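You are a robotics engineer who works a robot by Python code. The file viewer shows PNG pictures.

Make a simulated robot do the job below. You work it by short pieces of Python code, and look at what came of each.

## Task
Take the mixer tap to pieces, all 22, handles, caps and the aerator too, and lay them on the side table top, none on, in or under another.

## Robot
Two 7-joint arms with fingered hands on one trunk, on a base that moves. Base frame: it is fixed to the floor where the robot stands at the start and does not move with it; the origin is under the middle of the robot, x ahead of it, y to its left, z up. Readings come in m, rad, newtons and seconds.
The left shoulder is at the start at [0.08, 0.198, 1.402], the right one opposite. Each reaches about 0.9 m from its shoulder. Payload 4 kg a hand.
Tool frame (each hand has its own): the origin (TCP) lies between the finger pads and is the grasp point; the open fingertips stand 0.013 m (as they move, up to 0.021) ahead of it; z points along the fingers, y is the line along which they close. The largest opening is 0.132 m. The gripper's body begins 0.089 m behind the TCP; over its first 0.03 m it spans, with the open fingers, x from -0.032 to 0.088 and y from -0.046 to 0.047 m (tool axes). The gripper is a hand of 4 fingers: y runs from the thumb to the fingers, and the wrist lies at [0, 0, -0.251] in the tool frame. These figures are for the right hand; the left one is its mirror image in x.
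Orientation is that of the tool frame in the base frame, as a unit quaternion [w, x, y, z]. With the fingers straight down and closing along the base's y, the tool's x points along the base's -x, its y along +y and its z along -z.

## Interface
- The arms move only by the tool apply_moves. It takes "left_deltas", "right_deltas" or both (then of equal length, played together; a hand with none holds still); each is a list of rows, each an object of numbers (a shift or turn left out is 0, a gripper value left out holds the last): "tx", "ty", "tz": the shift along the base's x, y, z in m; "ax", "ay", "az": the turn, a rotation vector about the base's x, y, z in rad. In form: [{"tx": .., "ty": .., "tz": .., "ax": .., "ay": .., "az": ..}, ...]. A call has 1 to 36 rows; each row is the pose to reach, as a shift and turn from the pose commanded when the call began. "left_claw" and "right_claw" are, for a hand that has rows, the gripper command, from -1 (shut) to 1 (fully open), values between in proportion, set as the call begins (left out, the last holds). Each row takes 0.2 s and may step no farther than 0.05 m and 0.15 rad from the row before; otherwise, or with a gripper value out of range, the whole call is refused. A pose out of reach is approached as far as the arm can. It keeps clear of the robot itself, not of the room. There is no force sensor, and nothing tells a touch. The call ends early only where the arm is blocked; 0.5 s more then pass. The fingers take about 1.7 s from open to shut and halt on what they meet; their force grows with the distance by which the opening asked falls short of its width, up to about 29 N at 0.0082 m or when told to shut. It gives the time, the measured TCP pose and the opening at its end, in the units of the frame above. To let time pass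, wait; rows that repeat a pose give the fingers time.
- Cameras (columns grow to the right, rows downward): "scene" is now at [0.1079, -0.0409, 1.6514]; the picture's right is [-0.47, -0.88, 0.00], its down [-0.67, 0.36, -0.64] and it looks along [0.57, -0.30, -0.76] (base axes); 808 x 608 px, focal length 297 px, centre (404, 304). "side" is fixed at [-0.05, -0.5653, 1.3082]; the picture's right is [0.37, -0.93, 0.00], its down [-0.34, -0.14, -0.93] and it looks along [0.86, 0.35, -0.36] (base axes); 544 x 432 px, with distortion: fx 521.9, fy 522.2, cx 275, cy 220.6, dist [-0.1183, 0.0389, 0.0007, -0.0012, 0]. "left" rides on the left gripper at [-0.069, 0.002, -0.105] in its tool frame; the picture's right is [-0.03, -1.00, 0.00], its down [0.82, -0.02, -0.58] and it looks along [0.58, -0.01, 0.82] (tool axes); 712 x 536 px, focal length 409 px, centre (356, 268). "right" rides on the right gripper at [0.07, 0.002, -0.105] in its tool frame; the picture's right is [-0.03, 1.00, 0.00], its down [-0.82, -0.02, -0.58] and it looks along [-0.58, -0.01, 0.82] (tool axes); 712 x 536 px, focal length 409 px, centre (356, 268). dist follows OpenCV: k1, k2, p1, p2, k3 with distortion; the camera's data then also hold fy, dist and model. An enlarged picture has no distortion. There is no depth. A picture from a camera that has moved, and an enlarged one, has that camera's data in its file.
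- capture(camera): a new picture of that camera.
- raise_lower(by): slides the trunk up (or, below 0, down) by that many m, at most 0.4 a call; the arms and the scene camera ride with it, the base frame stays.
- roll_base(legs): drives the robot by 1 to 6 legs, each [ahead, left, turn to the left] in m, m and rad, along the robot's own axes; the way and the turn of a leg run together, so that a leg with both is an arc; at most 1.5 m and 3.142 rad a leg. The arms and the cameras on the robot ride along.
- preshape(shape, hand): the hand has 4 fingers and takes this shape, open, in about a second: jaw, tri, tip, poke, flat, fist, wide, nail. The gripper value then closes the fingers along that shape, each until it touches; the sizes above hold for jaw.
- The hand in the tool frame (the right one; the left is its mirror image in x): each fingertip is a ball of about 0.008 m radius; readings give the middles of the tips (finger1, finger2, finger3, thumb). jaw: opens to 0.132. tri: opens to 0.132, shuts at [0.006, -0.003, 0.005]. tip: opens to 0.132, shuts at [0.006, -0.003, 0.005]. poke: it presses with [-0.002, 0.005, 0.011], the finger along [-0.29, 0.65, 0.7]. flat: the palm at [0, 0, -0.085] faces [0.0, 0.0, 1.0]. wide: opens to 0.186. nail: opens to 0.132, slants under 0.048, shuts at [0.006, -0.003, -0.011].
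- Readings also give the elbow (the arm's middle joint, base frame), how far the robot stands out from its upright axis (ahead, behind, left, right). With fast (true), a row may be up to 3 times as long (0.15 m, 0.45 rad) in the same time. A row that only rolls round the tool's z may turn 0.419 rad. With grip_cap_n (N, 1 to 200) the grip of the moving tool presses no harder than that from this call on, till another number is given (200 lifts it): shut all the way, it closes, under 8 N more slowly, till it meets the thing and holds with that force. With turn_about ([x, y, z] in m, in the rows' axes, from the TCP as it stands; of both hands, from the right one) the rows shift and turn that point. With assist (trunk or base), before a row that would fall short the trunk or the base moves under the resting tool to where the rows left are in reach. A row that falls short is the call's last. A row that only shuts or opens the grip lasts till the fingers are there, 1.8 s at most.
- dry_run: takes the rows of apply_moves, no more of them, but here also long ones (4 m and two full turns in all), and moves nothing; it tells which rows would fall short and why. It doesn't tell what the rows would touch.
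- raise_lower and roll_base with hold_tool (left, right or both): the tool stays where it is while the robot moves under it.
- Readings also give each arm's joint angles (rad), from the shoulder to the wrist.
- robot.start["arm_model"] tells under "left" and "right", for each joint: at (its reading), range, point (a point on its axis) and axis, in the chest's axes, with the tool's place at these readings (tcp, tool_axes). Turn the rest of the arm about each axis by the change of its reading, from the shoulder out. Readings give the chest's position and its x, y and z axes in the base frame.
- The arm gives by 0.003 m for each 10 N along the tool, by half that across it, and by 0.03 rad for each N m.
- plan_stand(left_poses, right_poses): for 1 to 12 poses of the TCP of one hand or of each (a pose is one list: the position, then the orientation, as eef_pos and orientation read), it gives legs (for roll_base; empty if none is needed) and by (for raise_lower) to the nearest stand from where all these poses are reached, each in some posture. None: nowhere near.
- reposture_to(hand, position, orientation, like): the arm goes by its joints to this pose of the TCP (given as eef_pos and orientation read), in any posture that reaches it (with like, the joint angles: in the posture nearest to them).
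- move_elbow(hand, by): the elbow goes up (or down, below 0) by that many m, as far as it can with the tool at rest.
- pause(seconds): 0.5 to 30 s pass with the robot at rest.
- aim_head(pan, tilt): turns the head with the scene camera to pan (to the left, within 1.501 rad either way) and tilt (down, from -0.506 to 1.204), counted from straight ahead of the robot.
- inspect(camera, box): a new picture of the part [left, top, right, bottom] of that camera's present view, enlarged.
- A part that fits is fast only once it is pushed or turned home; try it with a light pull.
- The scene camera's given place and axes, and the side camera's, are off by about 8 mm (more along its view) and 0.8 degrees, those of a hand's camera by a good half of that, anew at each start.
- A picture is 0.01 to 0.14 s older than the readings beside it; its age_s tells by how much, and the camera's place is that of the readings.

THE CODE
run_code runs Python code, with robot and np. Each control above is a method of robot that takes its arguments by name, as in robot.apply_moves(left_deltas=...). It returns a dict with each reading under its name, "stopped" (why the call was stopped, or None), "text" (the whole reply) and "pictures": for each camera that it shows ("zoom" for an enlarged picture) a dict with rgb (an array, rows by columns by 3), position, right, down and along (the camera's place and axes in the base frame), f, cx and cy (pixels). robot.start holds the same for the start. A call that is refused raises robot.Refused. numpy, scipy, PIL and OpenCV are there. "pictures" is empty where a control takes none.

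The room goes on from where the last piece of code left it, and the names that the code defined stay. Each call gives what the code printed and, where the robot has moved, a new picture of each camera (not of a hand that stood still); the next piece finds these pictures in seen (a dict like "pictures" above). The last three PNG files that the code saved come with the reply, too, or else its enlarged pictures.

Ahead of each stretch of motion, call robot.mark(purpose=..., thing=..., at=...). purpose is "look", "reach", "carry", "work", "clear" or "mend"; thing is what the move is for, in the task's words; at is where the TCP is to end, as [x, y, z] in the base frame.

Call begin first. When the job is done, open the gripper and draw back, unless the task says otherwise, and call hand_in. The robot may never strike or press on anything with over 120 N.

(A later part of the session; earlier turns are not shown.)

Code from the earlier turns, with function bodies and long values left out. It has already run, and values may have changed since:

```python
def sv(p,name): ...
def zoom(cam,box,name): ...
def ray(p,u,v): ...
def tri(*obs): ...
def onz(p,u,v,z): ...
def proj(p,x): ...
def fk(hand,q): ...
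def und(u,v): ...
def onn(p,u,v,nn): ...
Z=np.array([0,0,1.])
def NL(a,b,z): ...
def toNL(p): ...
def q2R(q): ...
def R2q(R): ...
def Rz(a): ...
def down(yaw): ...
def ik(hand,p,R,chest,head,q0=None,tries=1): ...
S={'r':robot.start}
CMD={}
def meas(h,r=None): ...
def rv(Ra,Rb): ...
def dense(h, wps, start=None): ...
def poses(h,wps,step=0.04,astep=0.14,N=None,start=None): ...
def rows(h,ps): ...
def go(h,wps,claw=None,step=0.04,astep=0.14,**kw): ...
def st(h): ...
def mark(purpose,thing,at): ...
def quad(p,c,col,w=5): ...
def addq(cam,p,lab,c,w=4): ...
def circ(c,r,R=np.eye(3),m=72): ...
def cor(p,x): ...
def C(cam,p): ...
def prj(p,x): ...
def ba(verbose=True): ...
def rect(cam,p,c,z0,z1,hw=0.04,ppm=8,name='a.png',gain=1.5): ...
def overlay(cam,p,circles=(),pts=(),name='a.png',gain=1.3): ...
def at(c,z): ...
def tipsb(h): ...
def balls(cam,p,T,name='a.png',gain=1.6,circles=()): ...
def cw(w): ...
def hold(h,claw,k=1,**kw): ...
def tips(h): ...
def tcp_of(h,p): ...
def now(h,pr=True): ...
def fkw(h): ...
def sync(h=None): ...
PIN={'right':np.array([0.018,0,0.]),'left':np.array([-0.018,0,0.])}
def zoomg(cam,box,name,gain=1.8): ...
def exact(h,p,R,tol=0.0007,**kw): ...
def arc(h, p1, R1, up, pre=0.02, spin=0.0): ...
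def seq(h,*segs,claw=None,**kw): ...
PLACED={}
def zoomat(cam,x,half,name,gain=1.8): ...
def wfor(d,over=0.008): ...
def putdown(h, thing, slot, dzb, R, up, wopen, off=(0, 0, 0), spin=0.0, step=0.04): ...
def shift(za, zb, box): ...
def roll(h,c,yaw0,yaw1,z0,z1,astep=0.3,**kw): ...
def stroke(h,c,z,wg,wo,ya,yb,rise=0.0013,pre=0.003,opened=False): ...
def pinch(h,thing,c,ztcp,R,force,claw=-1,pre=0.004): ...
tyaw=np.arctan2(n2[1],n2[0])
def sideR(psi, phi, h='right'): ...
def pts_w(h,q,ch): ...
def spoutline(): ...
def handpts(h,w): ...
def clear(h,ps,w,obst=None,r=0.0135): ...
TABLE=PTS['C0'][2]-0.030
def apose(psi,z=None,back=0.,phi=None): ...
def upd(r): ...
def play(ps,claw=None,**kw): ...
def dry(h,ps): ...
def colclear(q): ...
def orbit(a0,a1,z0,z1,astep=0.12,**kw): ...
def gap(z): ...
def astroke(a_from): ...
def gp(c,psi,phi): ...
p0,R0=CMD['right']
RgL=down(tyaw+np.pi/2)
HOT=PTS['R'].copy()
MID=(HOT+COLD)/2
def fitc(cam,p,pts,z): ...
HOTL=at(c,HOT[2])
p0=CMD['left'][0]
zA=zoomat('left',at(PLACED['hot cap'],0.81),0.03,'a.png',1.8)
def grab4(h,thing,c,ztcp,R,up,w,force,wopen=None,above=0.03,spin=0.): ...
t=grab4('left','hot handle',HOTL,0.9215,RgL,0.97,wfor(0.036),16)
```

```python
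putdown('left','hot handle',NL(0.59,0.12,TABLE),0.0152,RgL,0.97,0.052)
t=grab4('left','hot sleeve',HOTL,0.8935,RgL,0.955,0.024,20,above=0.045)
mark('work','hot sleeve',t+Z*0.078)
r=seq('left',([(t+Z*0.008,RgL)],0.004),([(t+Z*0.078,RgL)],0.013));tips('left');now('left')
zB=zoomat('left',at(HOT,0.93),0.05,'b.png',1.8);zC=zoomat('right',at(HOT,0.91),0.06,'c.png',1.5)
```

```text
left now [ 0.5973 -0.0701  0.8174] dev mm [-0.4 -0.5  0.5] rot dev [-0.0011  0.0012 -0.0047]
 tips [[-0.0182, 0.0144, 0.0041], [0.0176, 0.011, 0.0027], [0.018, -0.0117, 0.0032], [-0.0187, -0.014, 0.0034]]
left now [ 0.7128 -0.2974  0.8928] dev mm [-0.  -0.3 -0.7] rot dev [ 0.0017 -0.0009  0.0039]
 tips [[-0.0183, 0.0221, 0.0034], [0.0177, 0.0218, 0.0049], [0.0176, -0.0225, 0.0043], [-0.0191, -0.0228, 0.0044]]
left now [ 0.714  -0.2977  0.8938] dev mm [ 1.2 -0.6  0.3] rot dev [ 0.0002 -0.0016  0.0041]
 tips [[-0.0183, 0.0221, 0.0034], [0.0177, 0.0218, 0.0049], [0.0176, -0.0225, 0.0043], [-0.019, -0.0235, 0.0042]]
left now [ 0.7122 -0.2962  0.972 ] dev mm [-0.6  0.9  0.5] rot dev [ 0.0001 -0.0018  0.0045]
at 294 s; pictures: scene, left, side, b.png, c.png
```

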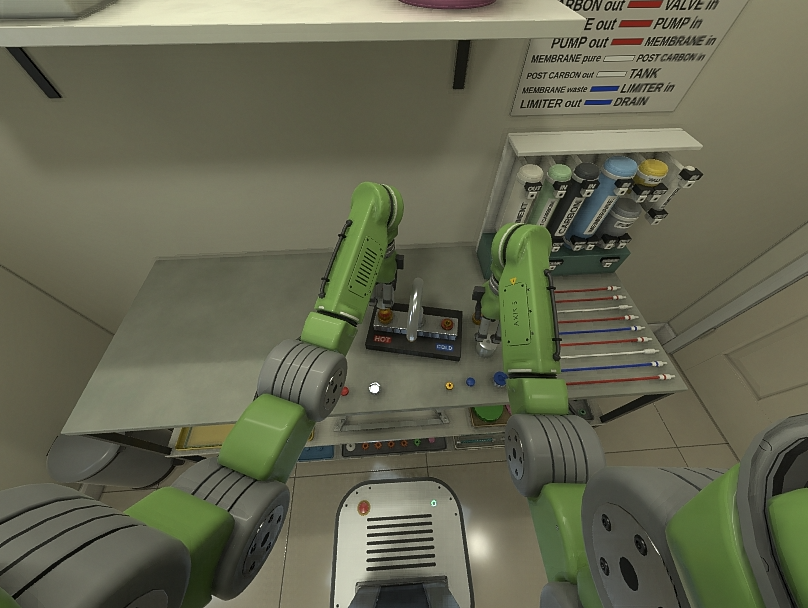

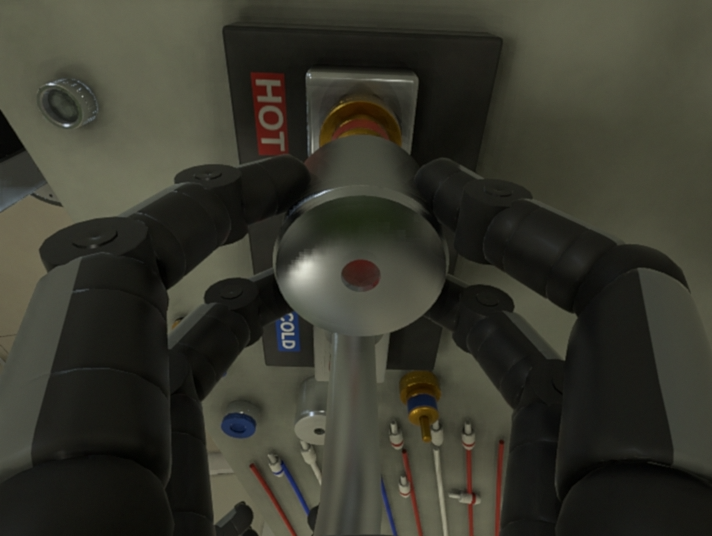

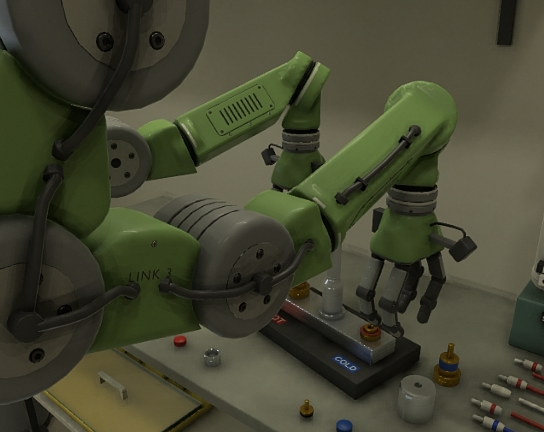

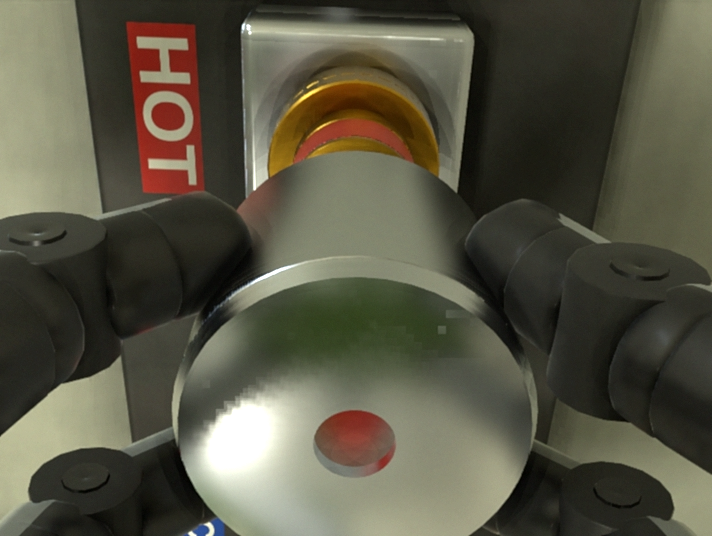

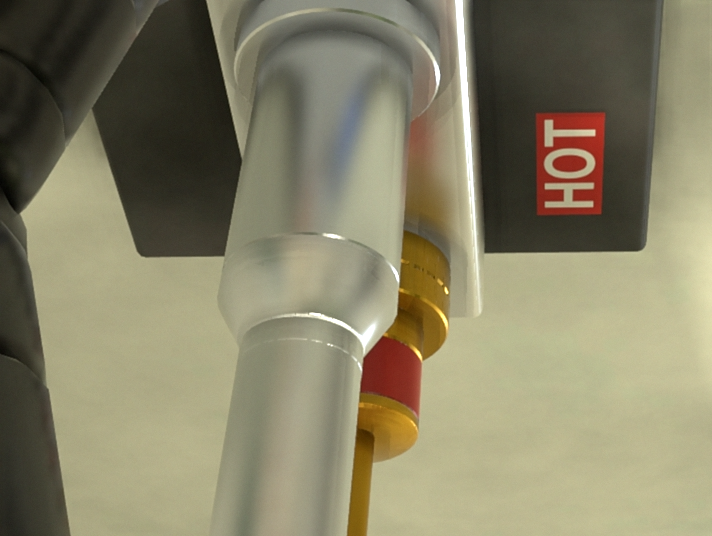

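```python
putdown('left','hot sleeve',NL(0.595,0.21,TABLE),0.0365,RgL,0.975,0.052)
st('left')
SL=lambda psi,phi: sideR(psi-0.318,phi,'left')
psS=tyaw+0.318-np.pi/2
ZS=0.975
def spose(back=0.,dz=0.):
    R=SL(psS,0);return at(MID,ZS+dz)-R[:,2]*(0.0045+back),R
p0,R0=CMD['left']
for ph in (0.0,0.15,0.3,0.45):
    w=[(p0+Z*0.05,R0),(NL(0.72,0.25,0.97),SL(0.7,0.8)),(NL(0.82,0.20,1.0),SL(0.25,ph)),(NL(0.83,0.12,1.0),SL(-0.3,ph)),(NL(0.80,0.02,0.99),SL(-1.0,ph/2)),spose(0.06),spose()]
    ps=poses('left',w,0.045,0.14)
    print(ph,len(ps),dry('left',ps[:36]))
```

```text
STOPPED: SHORT left hand out of reach, approached as far as the arm can: row 8 (row 8: the arm would meet the robot's body; short by 0.033 m and 0.0 rad)
Traceback (most recent call last):
  File "code82", line 2, in <module>
    putdown('left','hot sleeve',NL(0.595,0.21,TABLE),0.0365,RgL,0.975,0.052)
    ~~~~~~~^^^^^^^^^^^^^^^^^^^^^^^^^^^^^^^^^^^^^^^^^^^^^^^^^^^^^^^^^^^^^^^^^
  File "code38", line 7, in putdown
    seq(h,(arc(h,tgt+Z*0.022,R,up,spin=spin),step),([(tgt+Z*0.004,R)],0.009))
    ~~~^^^^^^^^^^^^^^^^^^^^^^^^^^^^^^^^^^^^^^^^^^^^^^^^^^^^^^^^^^^^^^^^^^^^^^
  File "code32", line 18, in seq
    return play({h:ps},None if claw is None else {h:claw},**kw)
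  File "code58", line 17, in play
    raise RuntimeError('move ended early')
RuntimeError: move ended early
at 297 s; pictures: scene, left, side
```

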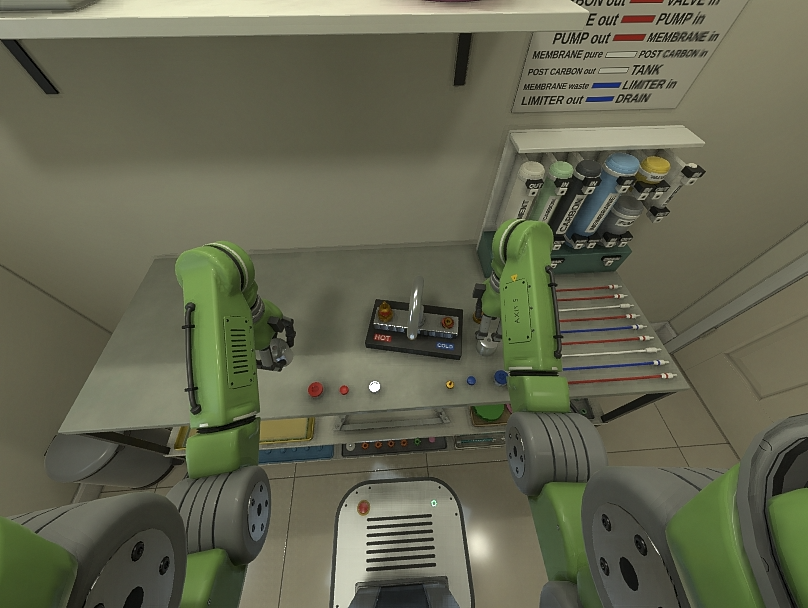

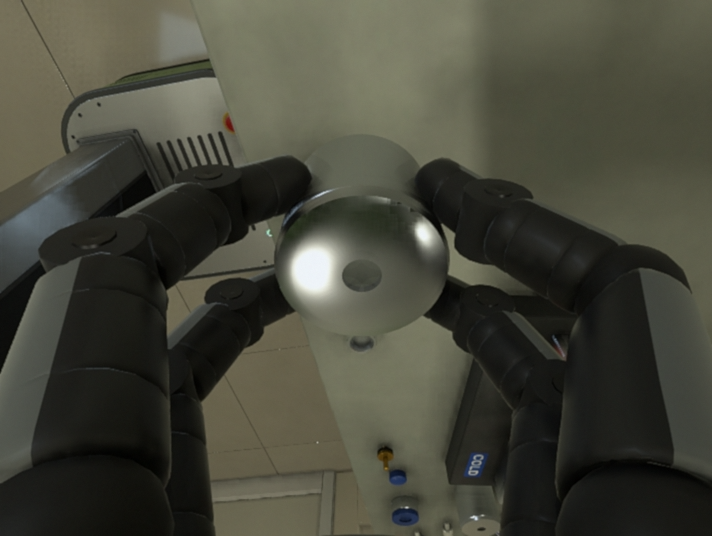

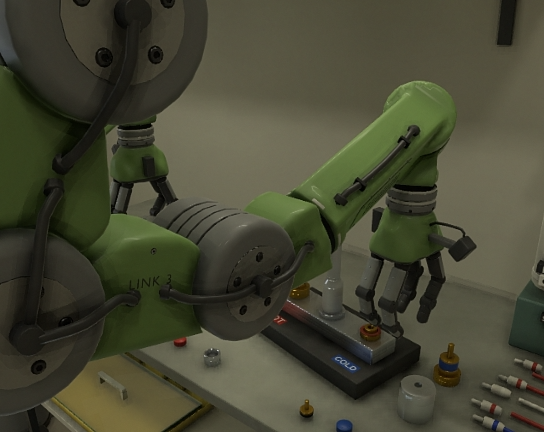

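```python
st('left')
def putdown(h,thing,slot,dzb,R,up,wopen,off=(0,0,0),spin=0.,step=0.04,direct=False):
    PLACED[thing]=slot
    tgt=at(slot,TABLE+dzb)-R@np.array(off,float);tgt[2]=TABLE+dzb
    mark('carry',thing,tgt)
    w=[(tgt+Z*0.05,R),(tgt+Z*0.022,R)] if direct else arc(h,tgt+Z*0.022,R,up,spin=spin)
    seq(h,(w,step),([(tgt+Z*0.004,R)],0.009))
    sync(h);go(h,[(at(CMD[h][0],tgt[2]),R)]);now(h);tips(h)
    mark('clear',thing,tgt+Z*0.05)
    hold(h,cw(wopen));sync(h)
putdown('left','hot sleeve',NL(0.64,0.205,TABLE),0.0365,RgL,0.975,0.052,direct=True)
st('left')
SL=lambda psi,phi: sideR(psi-0.318,phi,'left')
psS=tyaw+0.318-np.pi/2
ZS=0.975
def spose(back=0.,dz=0.):
    R=SL(psS,0);return at(MID,ZS+dz)-R[:,2]*(0.0045+back),R
p0,R0=CMD['left']
for ph in (0.0,0.15,0.3,0.45):
    w=[(p0+Z*0.045,R0),(NL(0.76,0.27,0.95),SL(0.7,0.8)),(NL(0.85,0.20,1.0),SL(0.25,ph)),(NL(0.85,0.12,1.0),SL(-0.3,ph)),(NL(0.81,0.02,0.99),SL(-1.0,ph/2)),spose(0.06)]
    ps=poses('left',w,0.045,0.145)
    print(ph,len(ps),dry('left',ps[:36]))
```

```text
left t 296.7 pos [ 0.6423 -0.0354  0.9745] NL [0.6212 0.1672 0.9745] dev mm [-0.2 -1.5  0.9] rot dev [ 0.002 -0.     0.003] w 0.0335 q [0.12, -0.717, 1.676, 1.079, 1.925, 2.772, -1.531]
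left now [ 0.6723 -0.0037  0.8369] dev mm [ 0.3  1.2 -1.3] rot dev [ 0.0026  0.0031 -0.0028]
 tips [[-0.0183, 0.0221, 0.0034], [0.0181, 0.0214, 0.0046], [0.0176, -0.0225, 0.0043], [-0.019, -0.0214, 0.0045]]
left t 300.5 pos [ 0.6702 -0.0052  0.8374] NL [0.6382 0.2046 0.8374] dev mm [-0.6 -0.6 -0.4] rot dev [-0.001 -0.     0.003] w 0.0543 q [0.216, -0.457, 1.114, 1.175, 2.29, 2.313, -1.26]
0.0 29 every row is in reach
0.15 28 left hand would fall short: row 15, 16, 17, 18, 19, 20, 21, 22, 23, 24, 25, 26, 27, 28 (row 15: joint 5 at its end (1 is at the shoulder); short by 0.009 m and 0.07 rad; another posture of the arm reaches the last pose; with assis
0.3 28 left hand would fall short: row 15, 16, 17, 18, 19, 20, 21, 22, 23, 24, 25, 26, 27, 28 (row 15: joint 5 at its end (1 is at the shoulder); short by 0.018 m and 0.122 rad; another posture of the arm reaches the last pose; with assi
0.45 27 left hand would fall short: row 14, 15, 16, 17, 18, 19, 20, 21, 22, 23, 24, 25, 26, 27 (row 14: joint 5 at its end (1 is at the shoulder); short by 0.011 m and 0.07 rad; another posture of the arm reaches the last pose; with assis
at 301 s; pictures: scene, left, side
```

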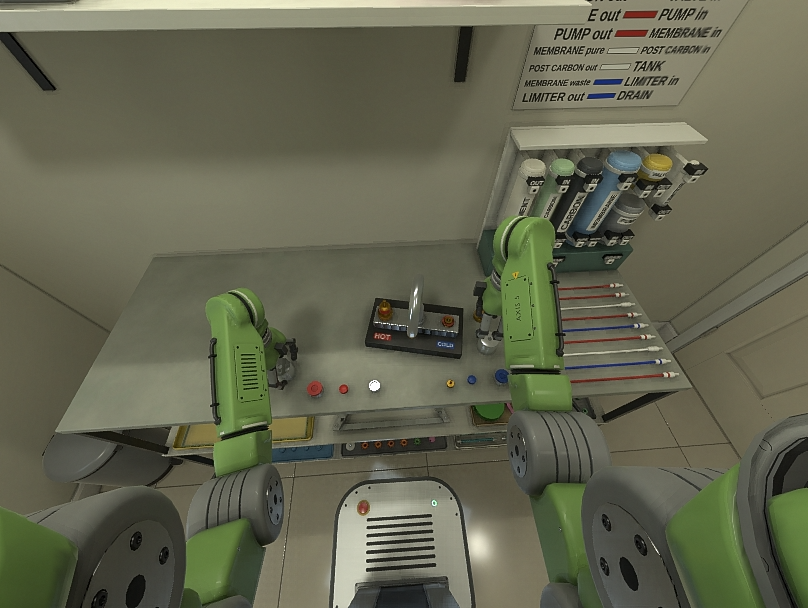

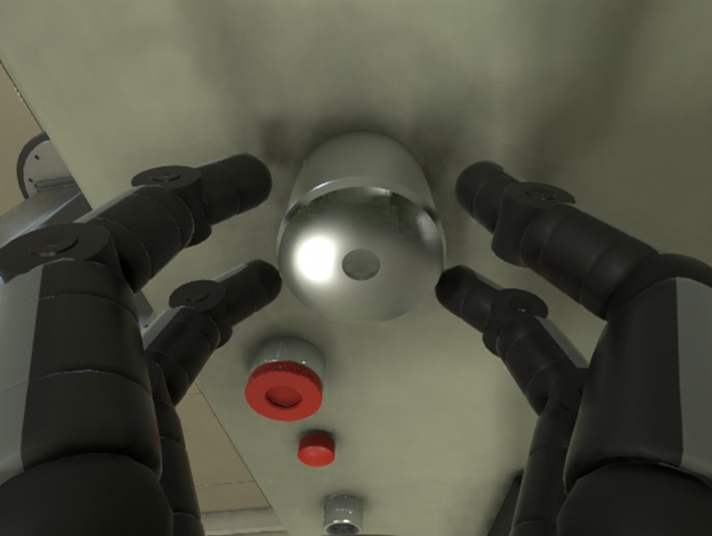

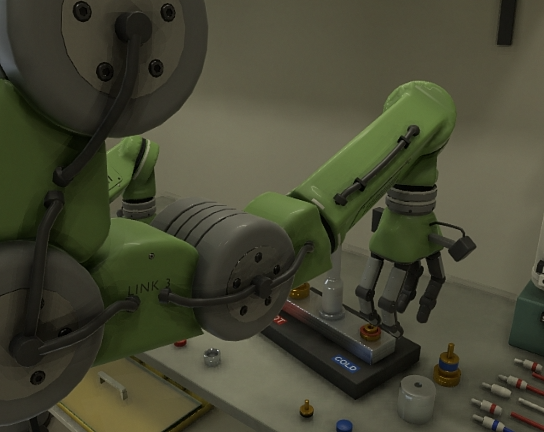

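```python
ph=0
w=[(p0+Z*0.045,R0),(NL(0.76,0.27,0.95),SL(0.7,0.8)),(NL(0.85,0.20,1.0),SL(0.25,ph)),(NL(0.85,0.12,1.0),SL(-0.3,ph)),(NL(0.81,0.02,0.99),SL(-1.0,ph/2)),spose(0.06)]
ps=poses('left',w,0.045,0.145)
stem=np.array([at(HOT,z) for z in np.arange(0.87,0.925,0.005)])
print(clear('left',ps+[spose()],0.052)[0].min(),clear('left',ps+[spose(0.03),spose()],0.052,stem,0.005))
mark('reach','spout',spose()[0])
r=play({'left':ps});st('left');now('left');print(r['chest position'],r['left_elbow'])
zA=zoomat('left',at(MID,0.96),0.06,'a.png',1.5);overlay('left',zA,[(at(MID,z),0.011) for z in (0.925,0.957,0.993)],name='a.png',gain=1.6)
R1L=SL(psS,np.pi/2);lay=NL(0.80,0.35,0.82)
pl=[spose(),spose(dz=0.08),(NL(0.77,0.05,1.05),SL(psS,0.1)),(NL(0.79,0.2,1.03),SL(psS,0.6)),(NL(0.80,0.3,0.96),SL(psS,1.2)),(at(lay,0.9),R1L),(lay,R1L)]
print(dry('left',poses('left',pl,0.05,0.14)))
```

```text
0.01 (array([0.23 , 0.227, 0.225, 0.225, 0.227, 0.23 , 0.234, 0.24 , 0.232,
       0.222, 0.212, 0.203, 0.195, 0.186, 0.181, 0.165, 0.15 , 0.137,
       0.125, 0.11 , 0.094, 0.08 , 0.067, 0.052, 0.04 , 0.031, 0.028,
       0.03 , 0.037, 0.04 , 0.018]), np.float64(0.866))
STOPPED: SHORT left hand out of reach, approached as far as the arm can: row 17 (row 17: the arm would meet the robot's body; short by 0.012 m and 0.087 rad)
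Traceback (most recent call last):
  File "code84", line 8, in <module>
    r=play({'left':ps});st('left');now('left');print(r['chest position'],r['left_elbow'])
  File "code58", line 17, in play
    raise RuntimeError('move ended early')
RuntimeError: move ended early
at 305 s; pictures: scene, left, side
```

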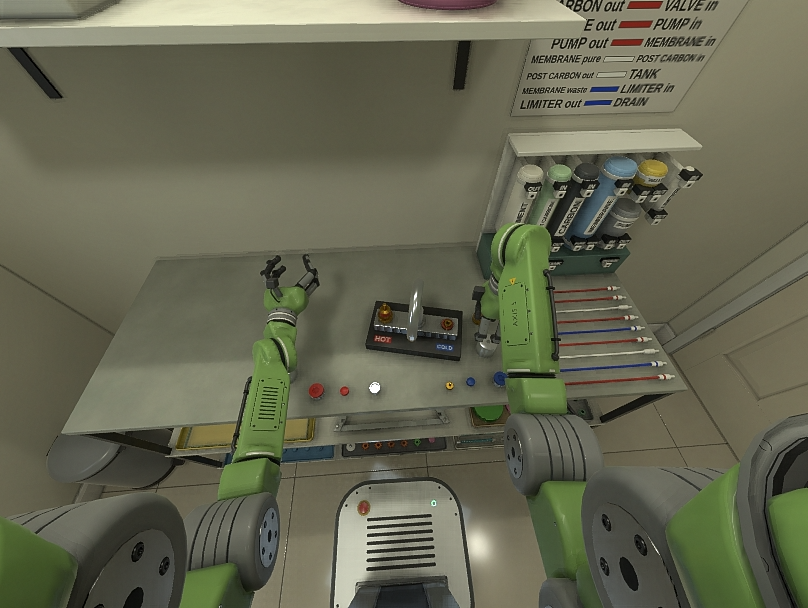

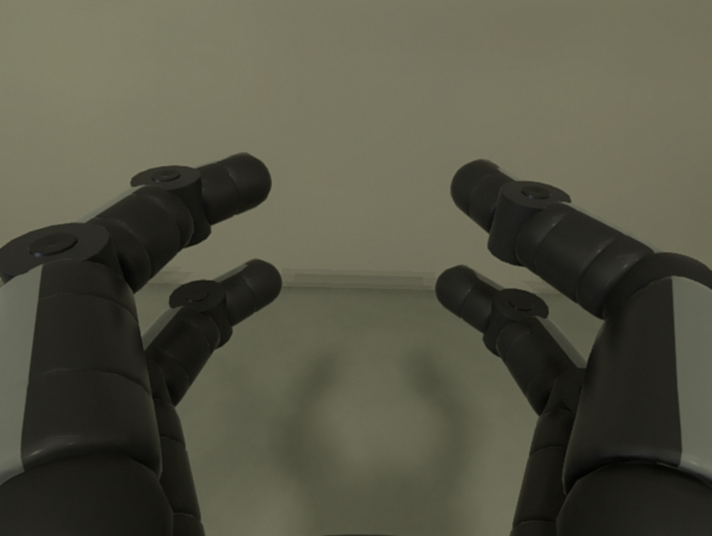

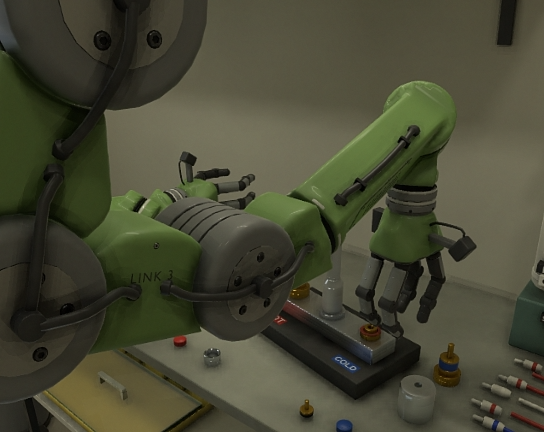

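```python
st('left');print(S['r']['chest position'],S['r']['left_elbow'],S['r']['right_joint angles'])
p,R=CMD['left'];psi0=np.arctan2(R[1,2],R[0,2])+0.318;print(psi0,np.arcsin(-R[2,2]))
for ph in (0.0,0.1,-0.1):
    w=[(NL(0.92,0.17,1.0),SL(psi0,ph)),(NL(0.92,0.10,1.0),SL(-0.4,ph)),(NL(0.85,0.0,0.995),SL(-1.0,ph/2)),spose(0.06)]
    ps=poses('left',w,0.04,0.13);print(ph,len(ps),dry('left',ps))
```

```text
left t 304.9 pos [ 0.8596 -0.1102  0.9993] NL [0.851  0.1641 0.9993] dev mm [-1.2  0.2 -0.4] rot dev [-0.004  0.001 -0.002] w 0.0531 q [0.115, -0.735, 1.415, 0.71, 2.646, -0.244, -0.958]
[0.1741, -0.1314, 1.3229] [0.329, 0.0243, 1.0908] [0.073, -0.443, 1.546, 0.834, 2.143, 2.519, -0.881]
0.004969364881475036 0.0005853898841792494
0.0 16 every row is in reach
0.1 16 every row is in reach
-0.1 16 every row is in reach
at 305 s; pictures: scene, side
```

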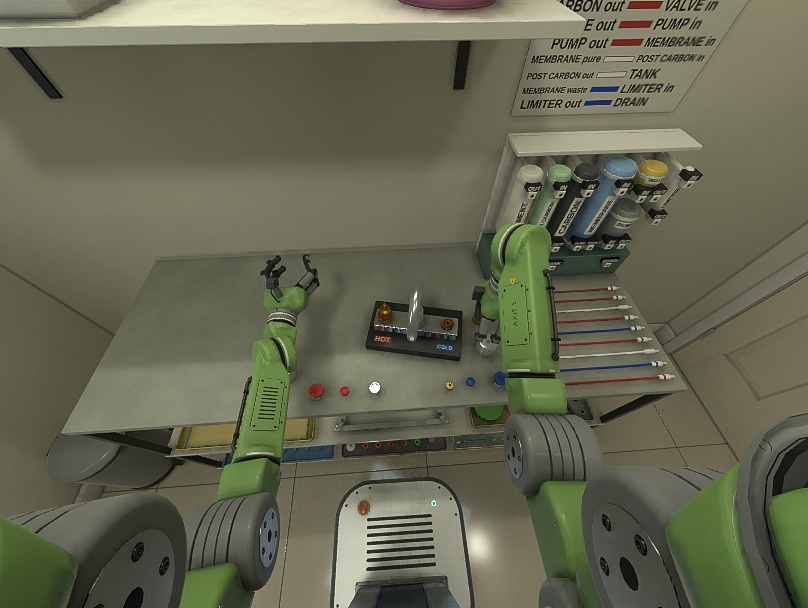

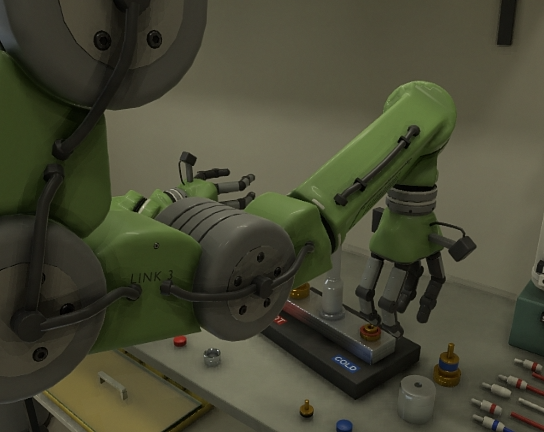

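```python
ph=0.1
w=[(NL(0.92,0.17,1.0),SL(psi0,ph)),(NL(0.92,0.10,1.0),SL(-0.4,ph)),(NL(0.85,0.0,0.995),SL(-1.0,ph/2)),spose(0.06)]
ps=poses('left',w,0.04,0.13)
r=play({'left':ps});st('left');now('left');print(r['chest position'],r['left_elbow'])
zA=zoomat('left',at(MID,0.96),0.06,'a.png',1.5);overlay('left',zA,[(at(MID,z),0.011) for z in (0.925,0.957,0.993)],name='a.png',gain=1.6)
sync('left')
R1L=SL(psS,np.pi/2);lay=NL(0.80,0.36,0.82)
pl=[spose(),spose(dz=0.08),(NL(0.77,0.05,1.05),SL(psS,0.1)),(NL(0.79,0.2,1.03),SL(psS,0.6)),(NL(0.80,0.3,0.96),SL(psS,1.2)),(at(lay,0.9),R1L),(lay,R1L)]
print(dry('left',poses('left',pl,0.05,0.14)))
```

```text
left t 308.5 pos [ 0.7002 -0.3151  0.9742] NL [ 0.7636 -0.0804  0.9742] dev mm [-2.7 -1.1 -0.8] rot dev [-0.003  0.002 -0.006] w 0.0531 q [0.075, 0.607, 0.539, 0.017, 2.304, -2.307, 0.422]
left now [ 0.7021 -0.3159  0.9744] dev mm [-0.8 -1.9 -0.6] rot dev [-0.0009 -0.0012 -0.0078]
[0.1765, -0.1329, 1.3035] [0.5694, -0.0323, 1.1302]
left hand would fall short: row 8, 9, 10, 11 (row 8: joint 4, 6 at its end (1 is at the shoulder); short by 0.023 m and 0.07 rad; another posture of the arm reaches the last pose; with assist the robot looks for a place from which
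at 308 s; pictures: scene, left, side, a.png
```

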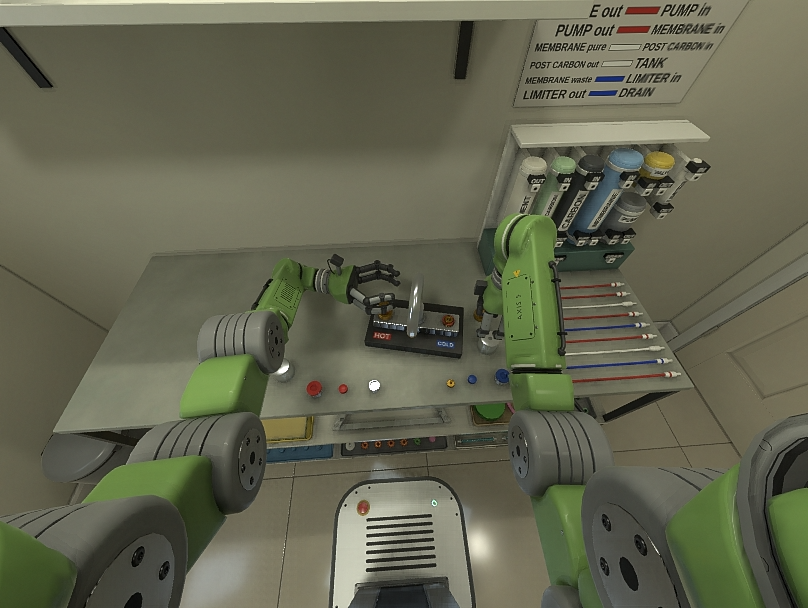

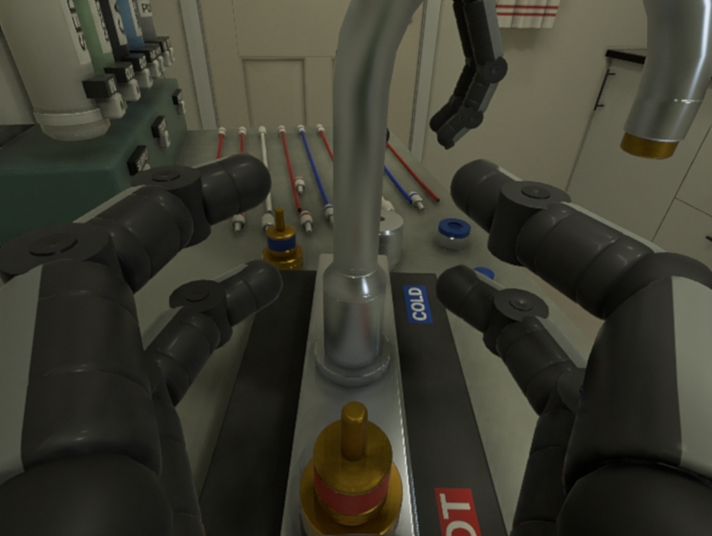

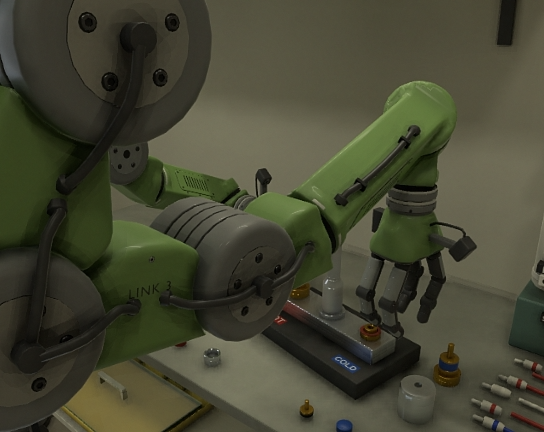

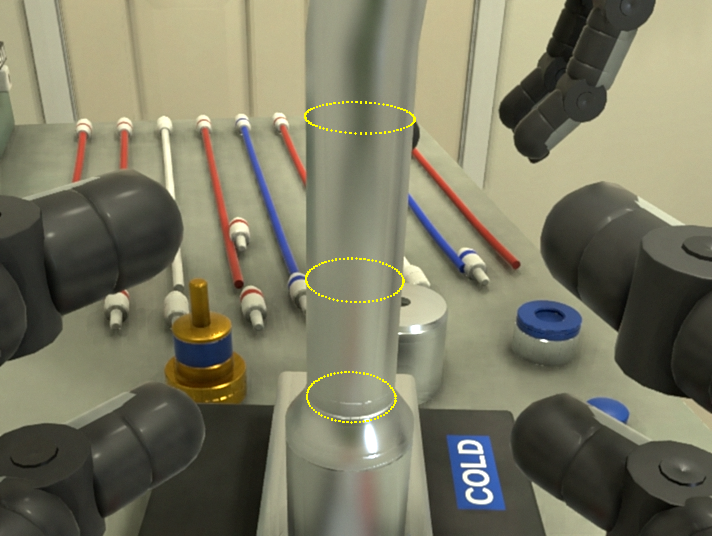

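```python
ts,Rs=spose()
r=go('left',[(spose(0.005)[0],Rs)],step=0.02);sync('left');go('left',[(ts,Rs)]);now('left')
r=hold('left',-1,grip_cap_n=200);tips('left');now('left')
mark('work','spout',ts+Z*0.07)
r=go('left',[(ts+Z*0.008,Rs)],step=0.002);tips('left');now('left');st('left')
zA=zoomat('left',at(MID,0.96),0.05,'a.png',1.6);zB=zoomat('right',at(MID,0.88),0.035,'b.png',1.5)
```

```text
left now [ 0.6735 -0.3656  0.9767] dev mm [0.1 0.6 1.7] rot dev [0.0049 0.0057 0.0003]
 tips [[-0.0177, 0.0177, 0.0044], [0.0175, 0.0174, 0.0034], [0.0173, -0.0148, 0.0048], [-0.019, -0.0156, 0.0049]]
left now [ 0.6734 -0.3658  0.9768] dev mm [0.  0.4 1.8] rot dev [0.0048 0.006  0.0004]
 tips [[-0.0184, 0.0127, 0.0045], [0.0177, 0.0131, 0.0025], [0.0184, -0.0121, 0.0026], [-0.0179, -0.0122, 0.0038]]
left now [ 0.6736 -0.3659  0.985 ] dev mm [0.2 0.2 2. ] rot dev [-0.0022  0.0004 -0.0006]
left t 313.8 pos [ 0.674  -0.367   0.9854] NL [ 0.755  -0.1379  0.9854] dev mm [ 0.6 -0.8  2.4] rot dev [-0.003  0.005 -0.001] w 0.0163 q [-0.033, 0.405, 0.707, 0.176, 2.272, -2.145, 0.459]
at 314 s; pictures: scene, left, side, a.png, b.png
```

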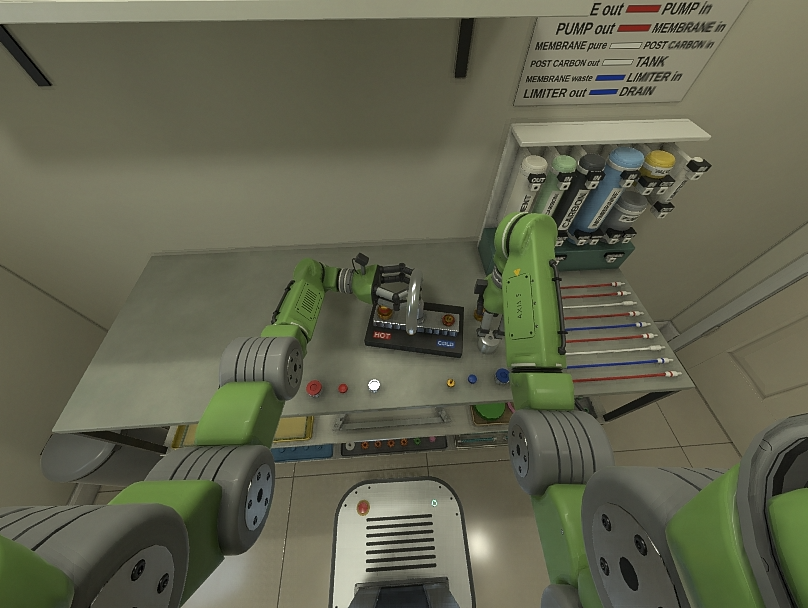

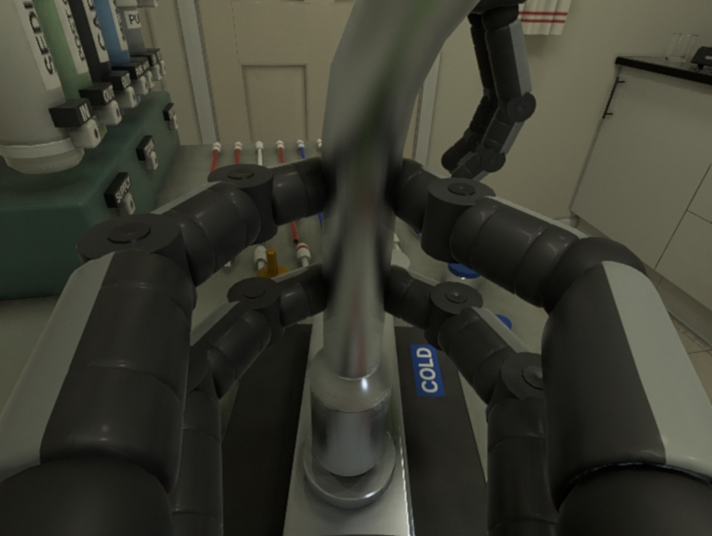

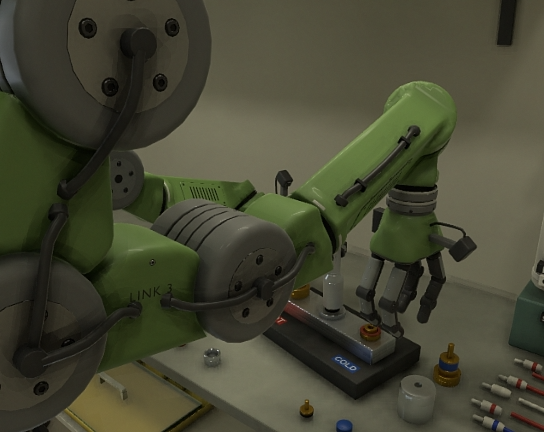

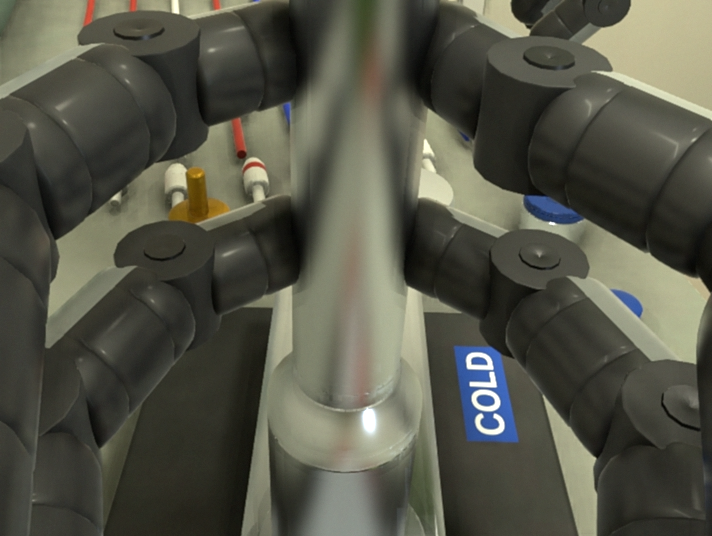

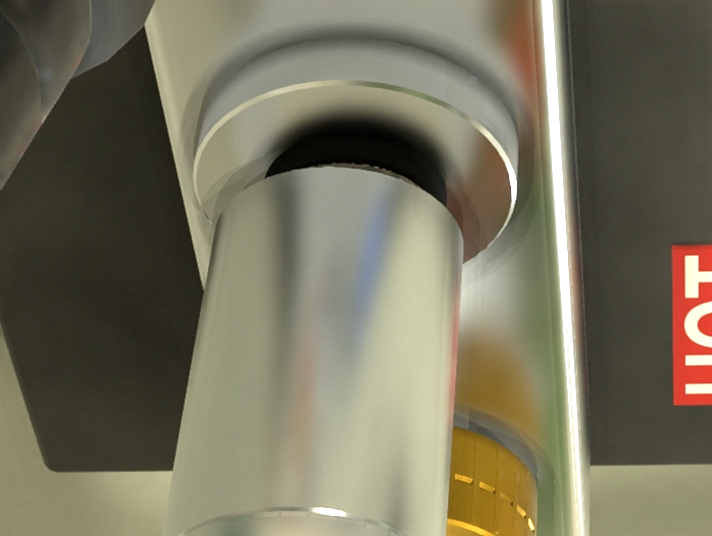

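```python
r=go('left',[(ts+Z*0.06,Rs)],step=0.007);tips('left');now('left');st('left')
zA=zoomat('side',at(MID,0.90),0.055,'a.png',1.8);zB=zoomat('right',at(MID,0.895),0.05,'b.png',1.5)
```

```text
tips [[-0.0184, 0.0127, 0.0045], [0.0177, 0.0131, 0.0025], [0.0184, -0.0121, 0.0026], [-0.0182, -0.0125, 0.0039]]
left now [ 0.6734 -0.3653  1.0362] dev mm [0.1 0.9 1.2] rot dev [0.0031 0.0041 0.0004]
left t 315.9 pos [ 0.6721 -0.366   1.0374] NL [ 0.7528 -0.1375  1.0374] dev mm [-1.3  0.2  2.4] rot dev [ 0.001  0.007 -0.002] w 0.0161 q [-0.033, 0.288, 0.925, 0.222, 2.299, -2.152, 0.614]
at 316 s; pictures: scene, left, side, a.png, b.png
```

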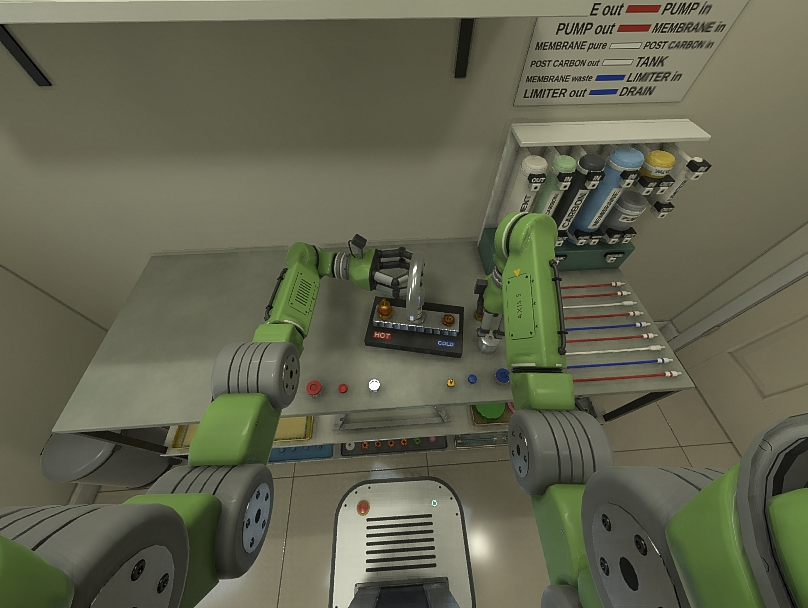

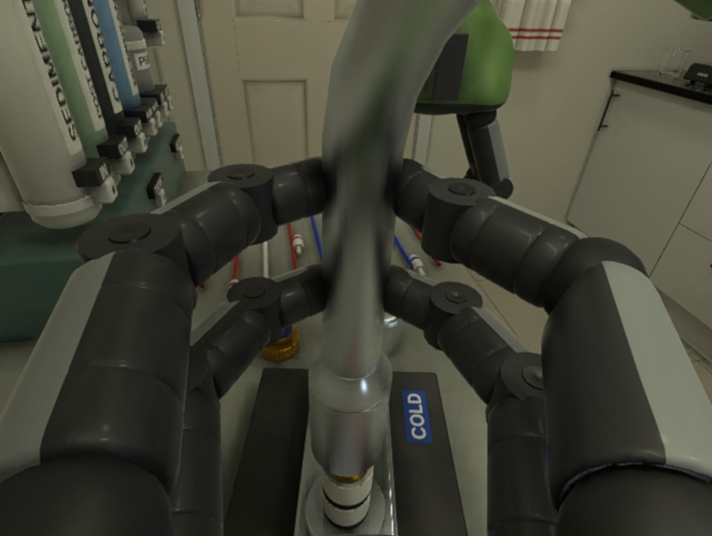

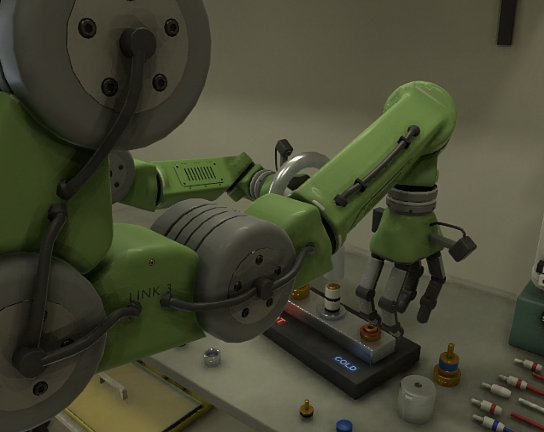

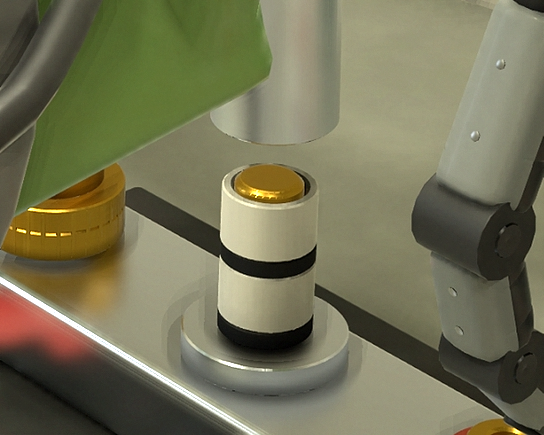

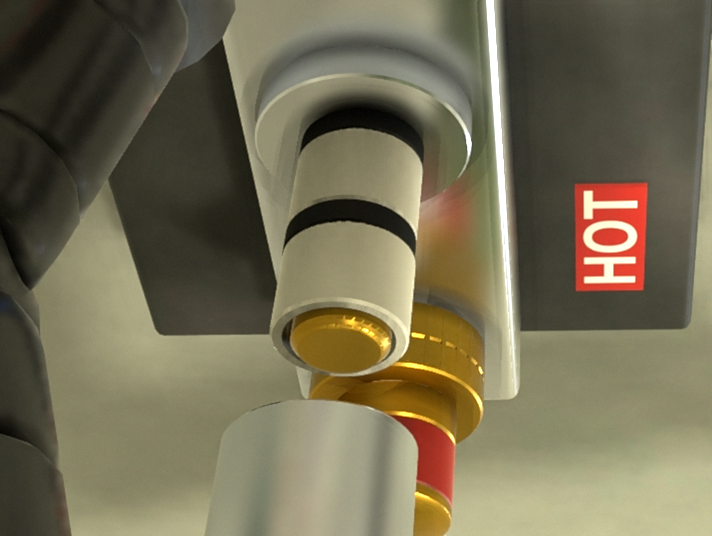

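```python
rect('side',zA,MID,0.85,0.925,hw=0.03,ppm=10,name='a.png',gain=1.5)
psF=-0.9;RF=SL(psF,np.pi/2);lay=NL(0.785,0.39,TABLE+0.0165+0.0045)
w=[(ts+Z*0.085,Rs),(NL(0.76,-0.04,1.065),SL(-1.55,0.05)),(NL(0.78,0.10,1.06),SL(-1.2,0.3)),(NL(0.785,0.25,1.02),SL(-1.0,0.85)),(at(lay,0.93),SL(psF,1.45)),(at(lay,0.86),RF)]
ps=poses('left',w,0.035,0.11)+[(at(lay,z),RF) for z in (0.848,0.838,0.83,0.826)]
SP=(spoutline()-ts)@Rs
low=[round(float((p+SP@R.T)[:,2].min()-0.0165),3) for p,R in ps];print(len(ps),low)
print([round(float(np.linalg.norm((p+SP@R.T)[:,None]-stem[None],axis=2).min()),3) for p,R in ps[:8]])
print(toNL((lay+SP@RF.T)[0]),toNL((lay+SP@RF.T)[-1]),dry('left',ps))
```

```text
25 [0.939, 0.941, 0.942, 0.943, 0.942, 0.942, 0.942, 0.941, 0.937, 0.934, 0.932, 0.931, 0.931, 0.925, 0.918, 0.912, 0.906, 0.901, 0.894, 0.866, 0.839, 0.827, 0.817, 0.809, 0.805]
[0.081, 0.051, 0.036, 0.051, 0.083, 0.119, 0.157, 0.194]
[0.7197 0.4722 0.8182] [0.7131 0.2883 0.8182] every row is in reach
at 316 s; pictures: scene, side, a.png
```

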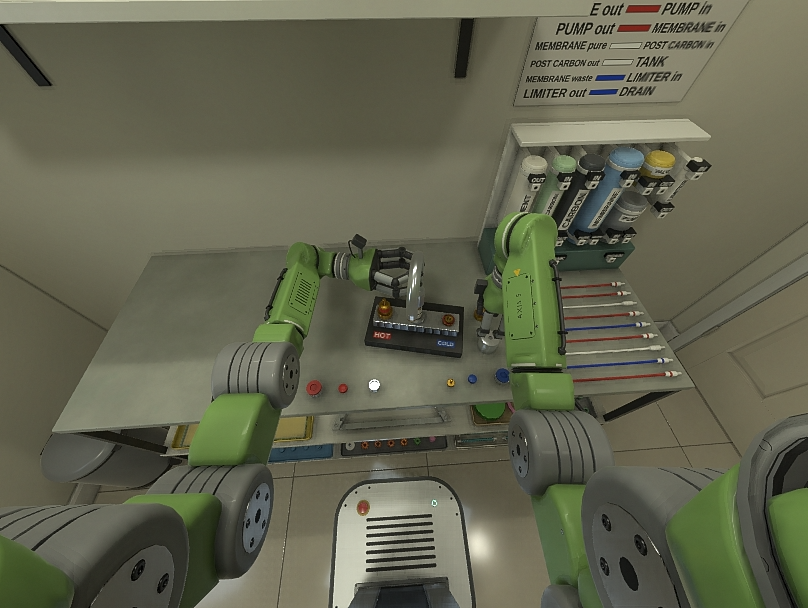

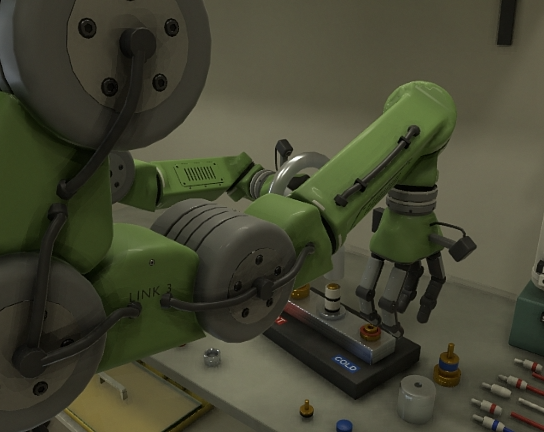

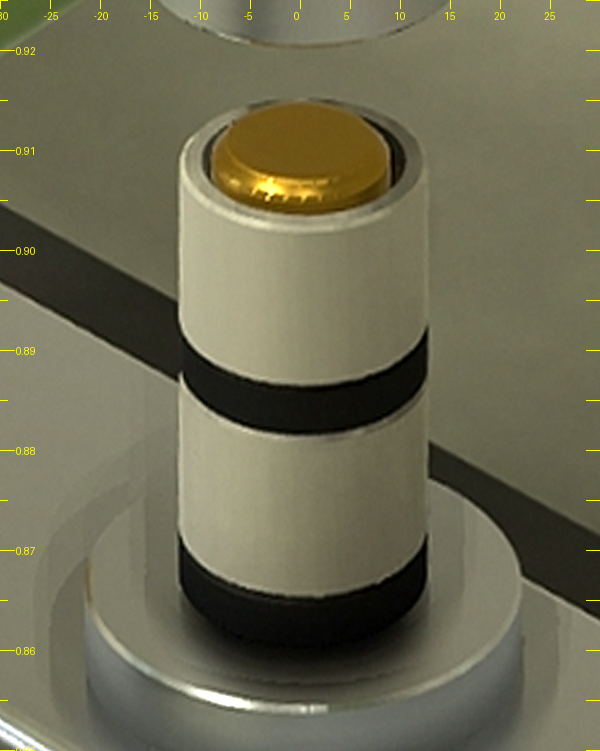

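```python
mark('carry','spout',lay)
r=play({'left':ps});st('left');tips('left');now('left')
zA=zoomat('scene',lay,0.14,'a.png',1.5);zB=zoomat('side',lay,0.1,'b.png',1.8)
```

```text
left t 321.9 pos [0.8684 0.1263 0.8269] NL [0.7854 0.3915 0.8269] dev mm [0.8 1.3 0.9] rot dev [-0.002 -0.003  0.005] w 0.0161 q [0.489, 0.557, 0.592, 0.407, 0.602, -1.881, 0.791]
 tips [[-0.0184, 0.0127, 0.0045], [0.0177, 0.0131, 0.0025], [0.0184, -0.0121, 0.0026], [-0.0195, -0.0113, 0.0034]]
left now [0.8694 0.1259 0.8281] dev mm [1.9 0.9 2.1] rot dev [ 0.0012 -0.0039  0.0022]
at 322 s; pictures: scene, left, side, a.png, b.png
```

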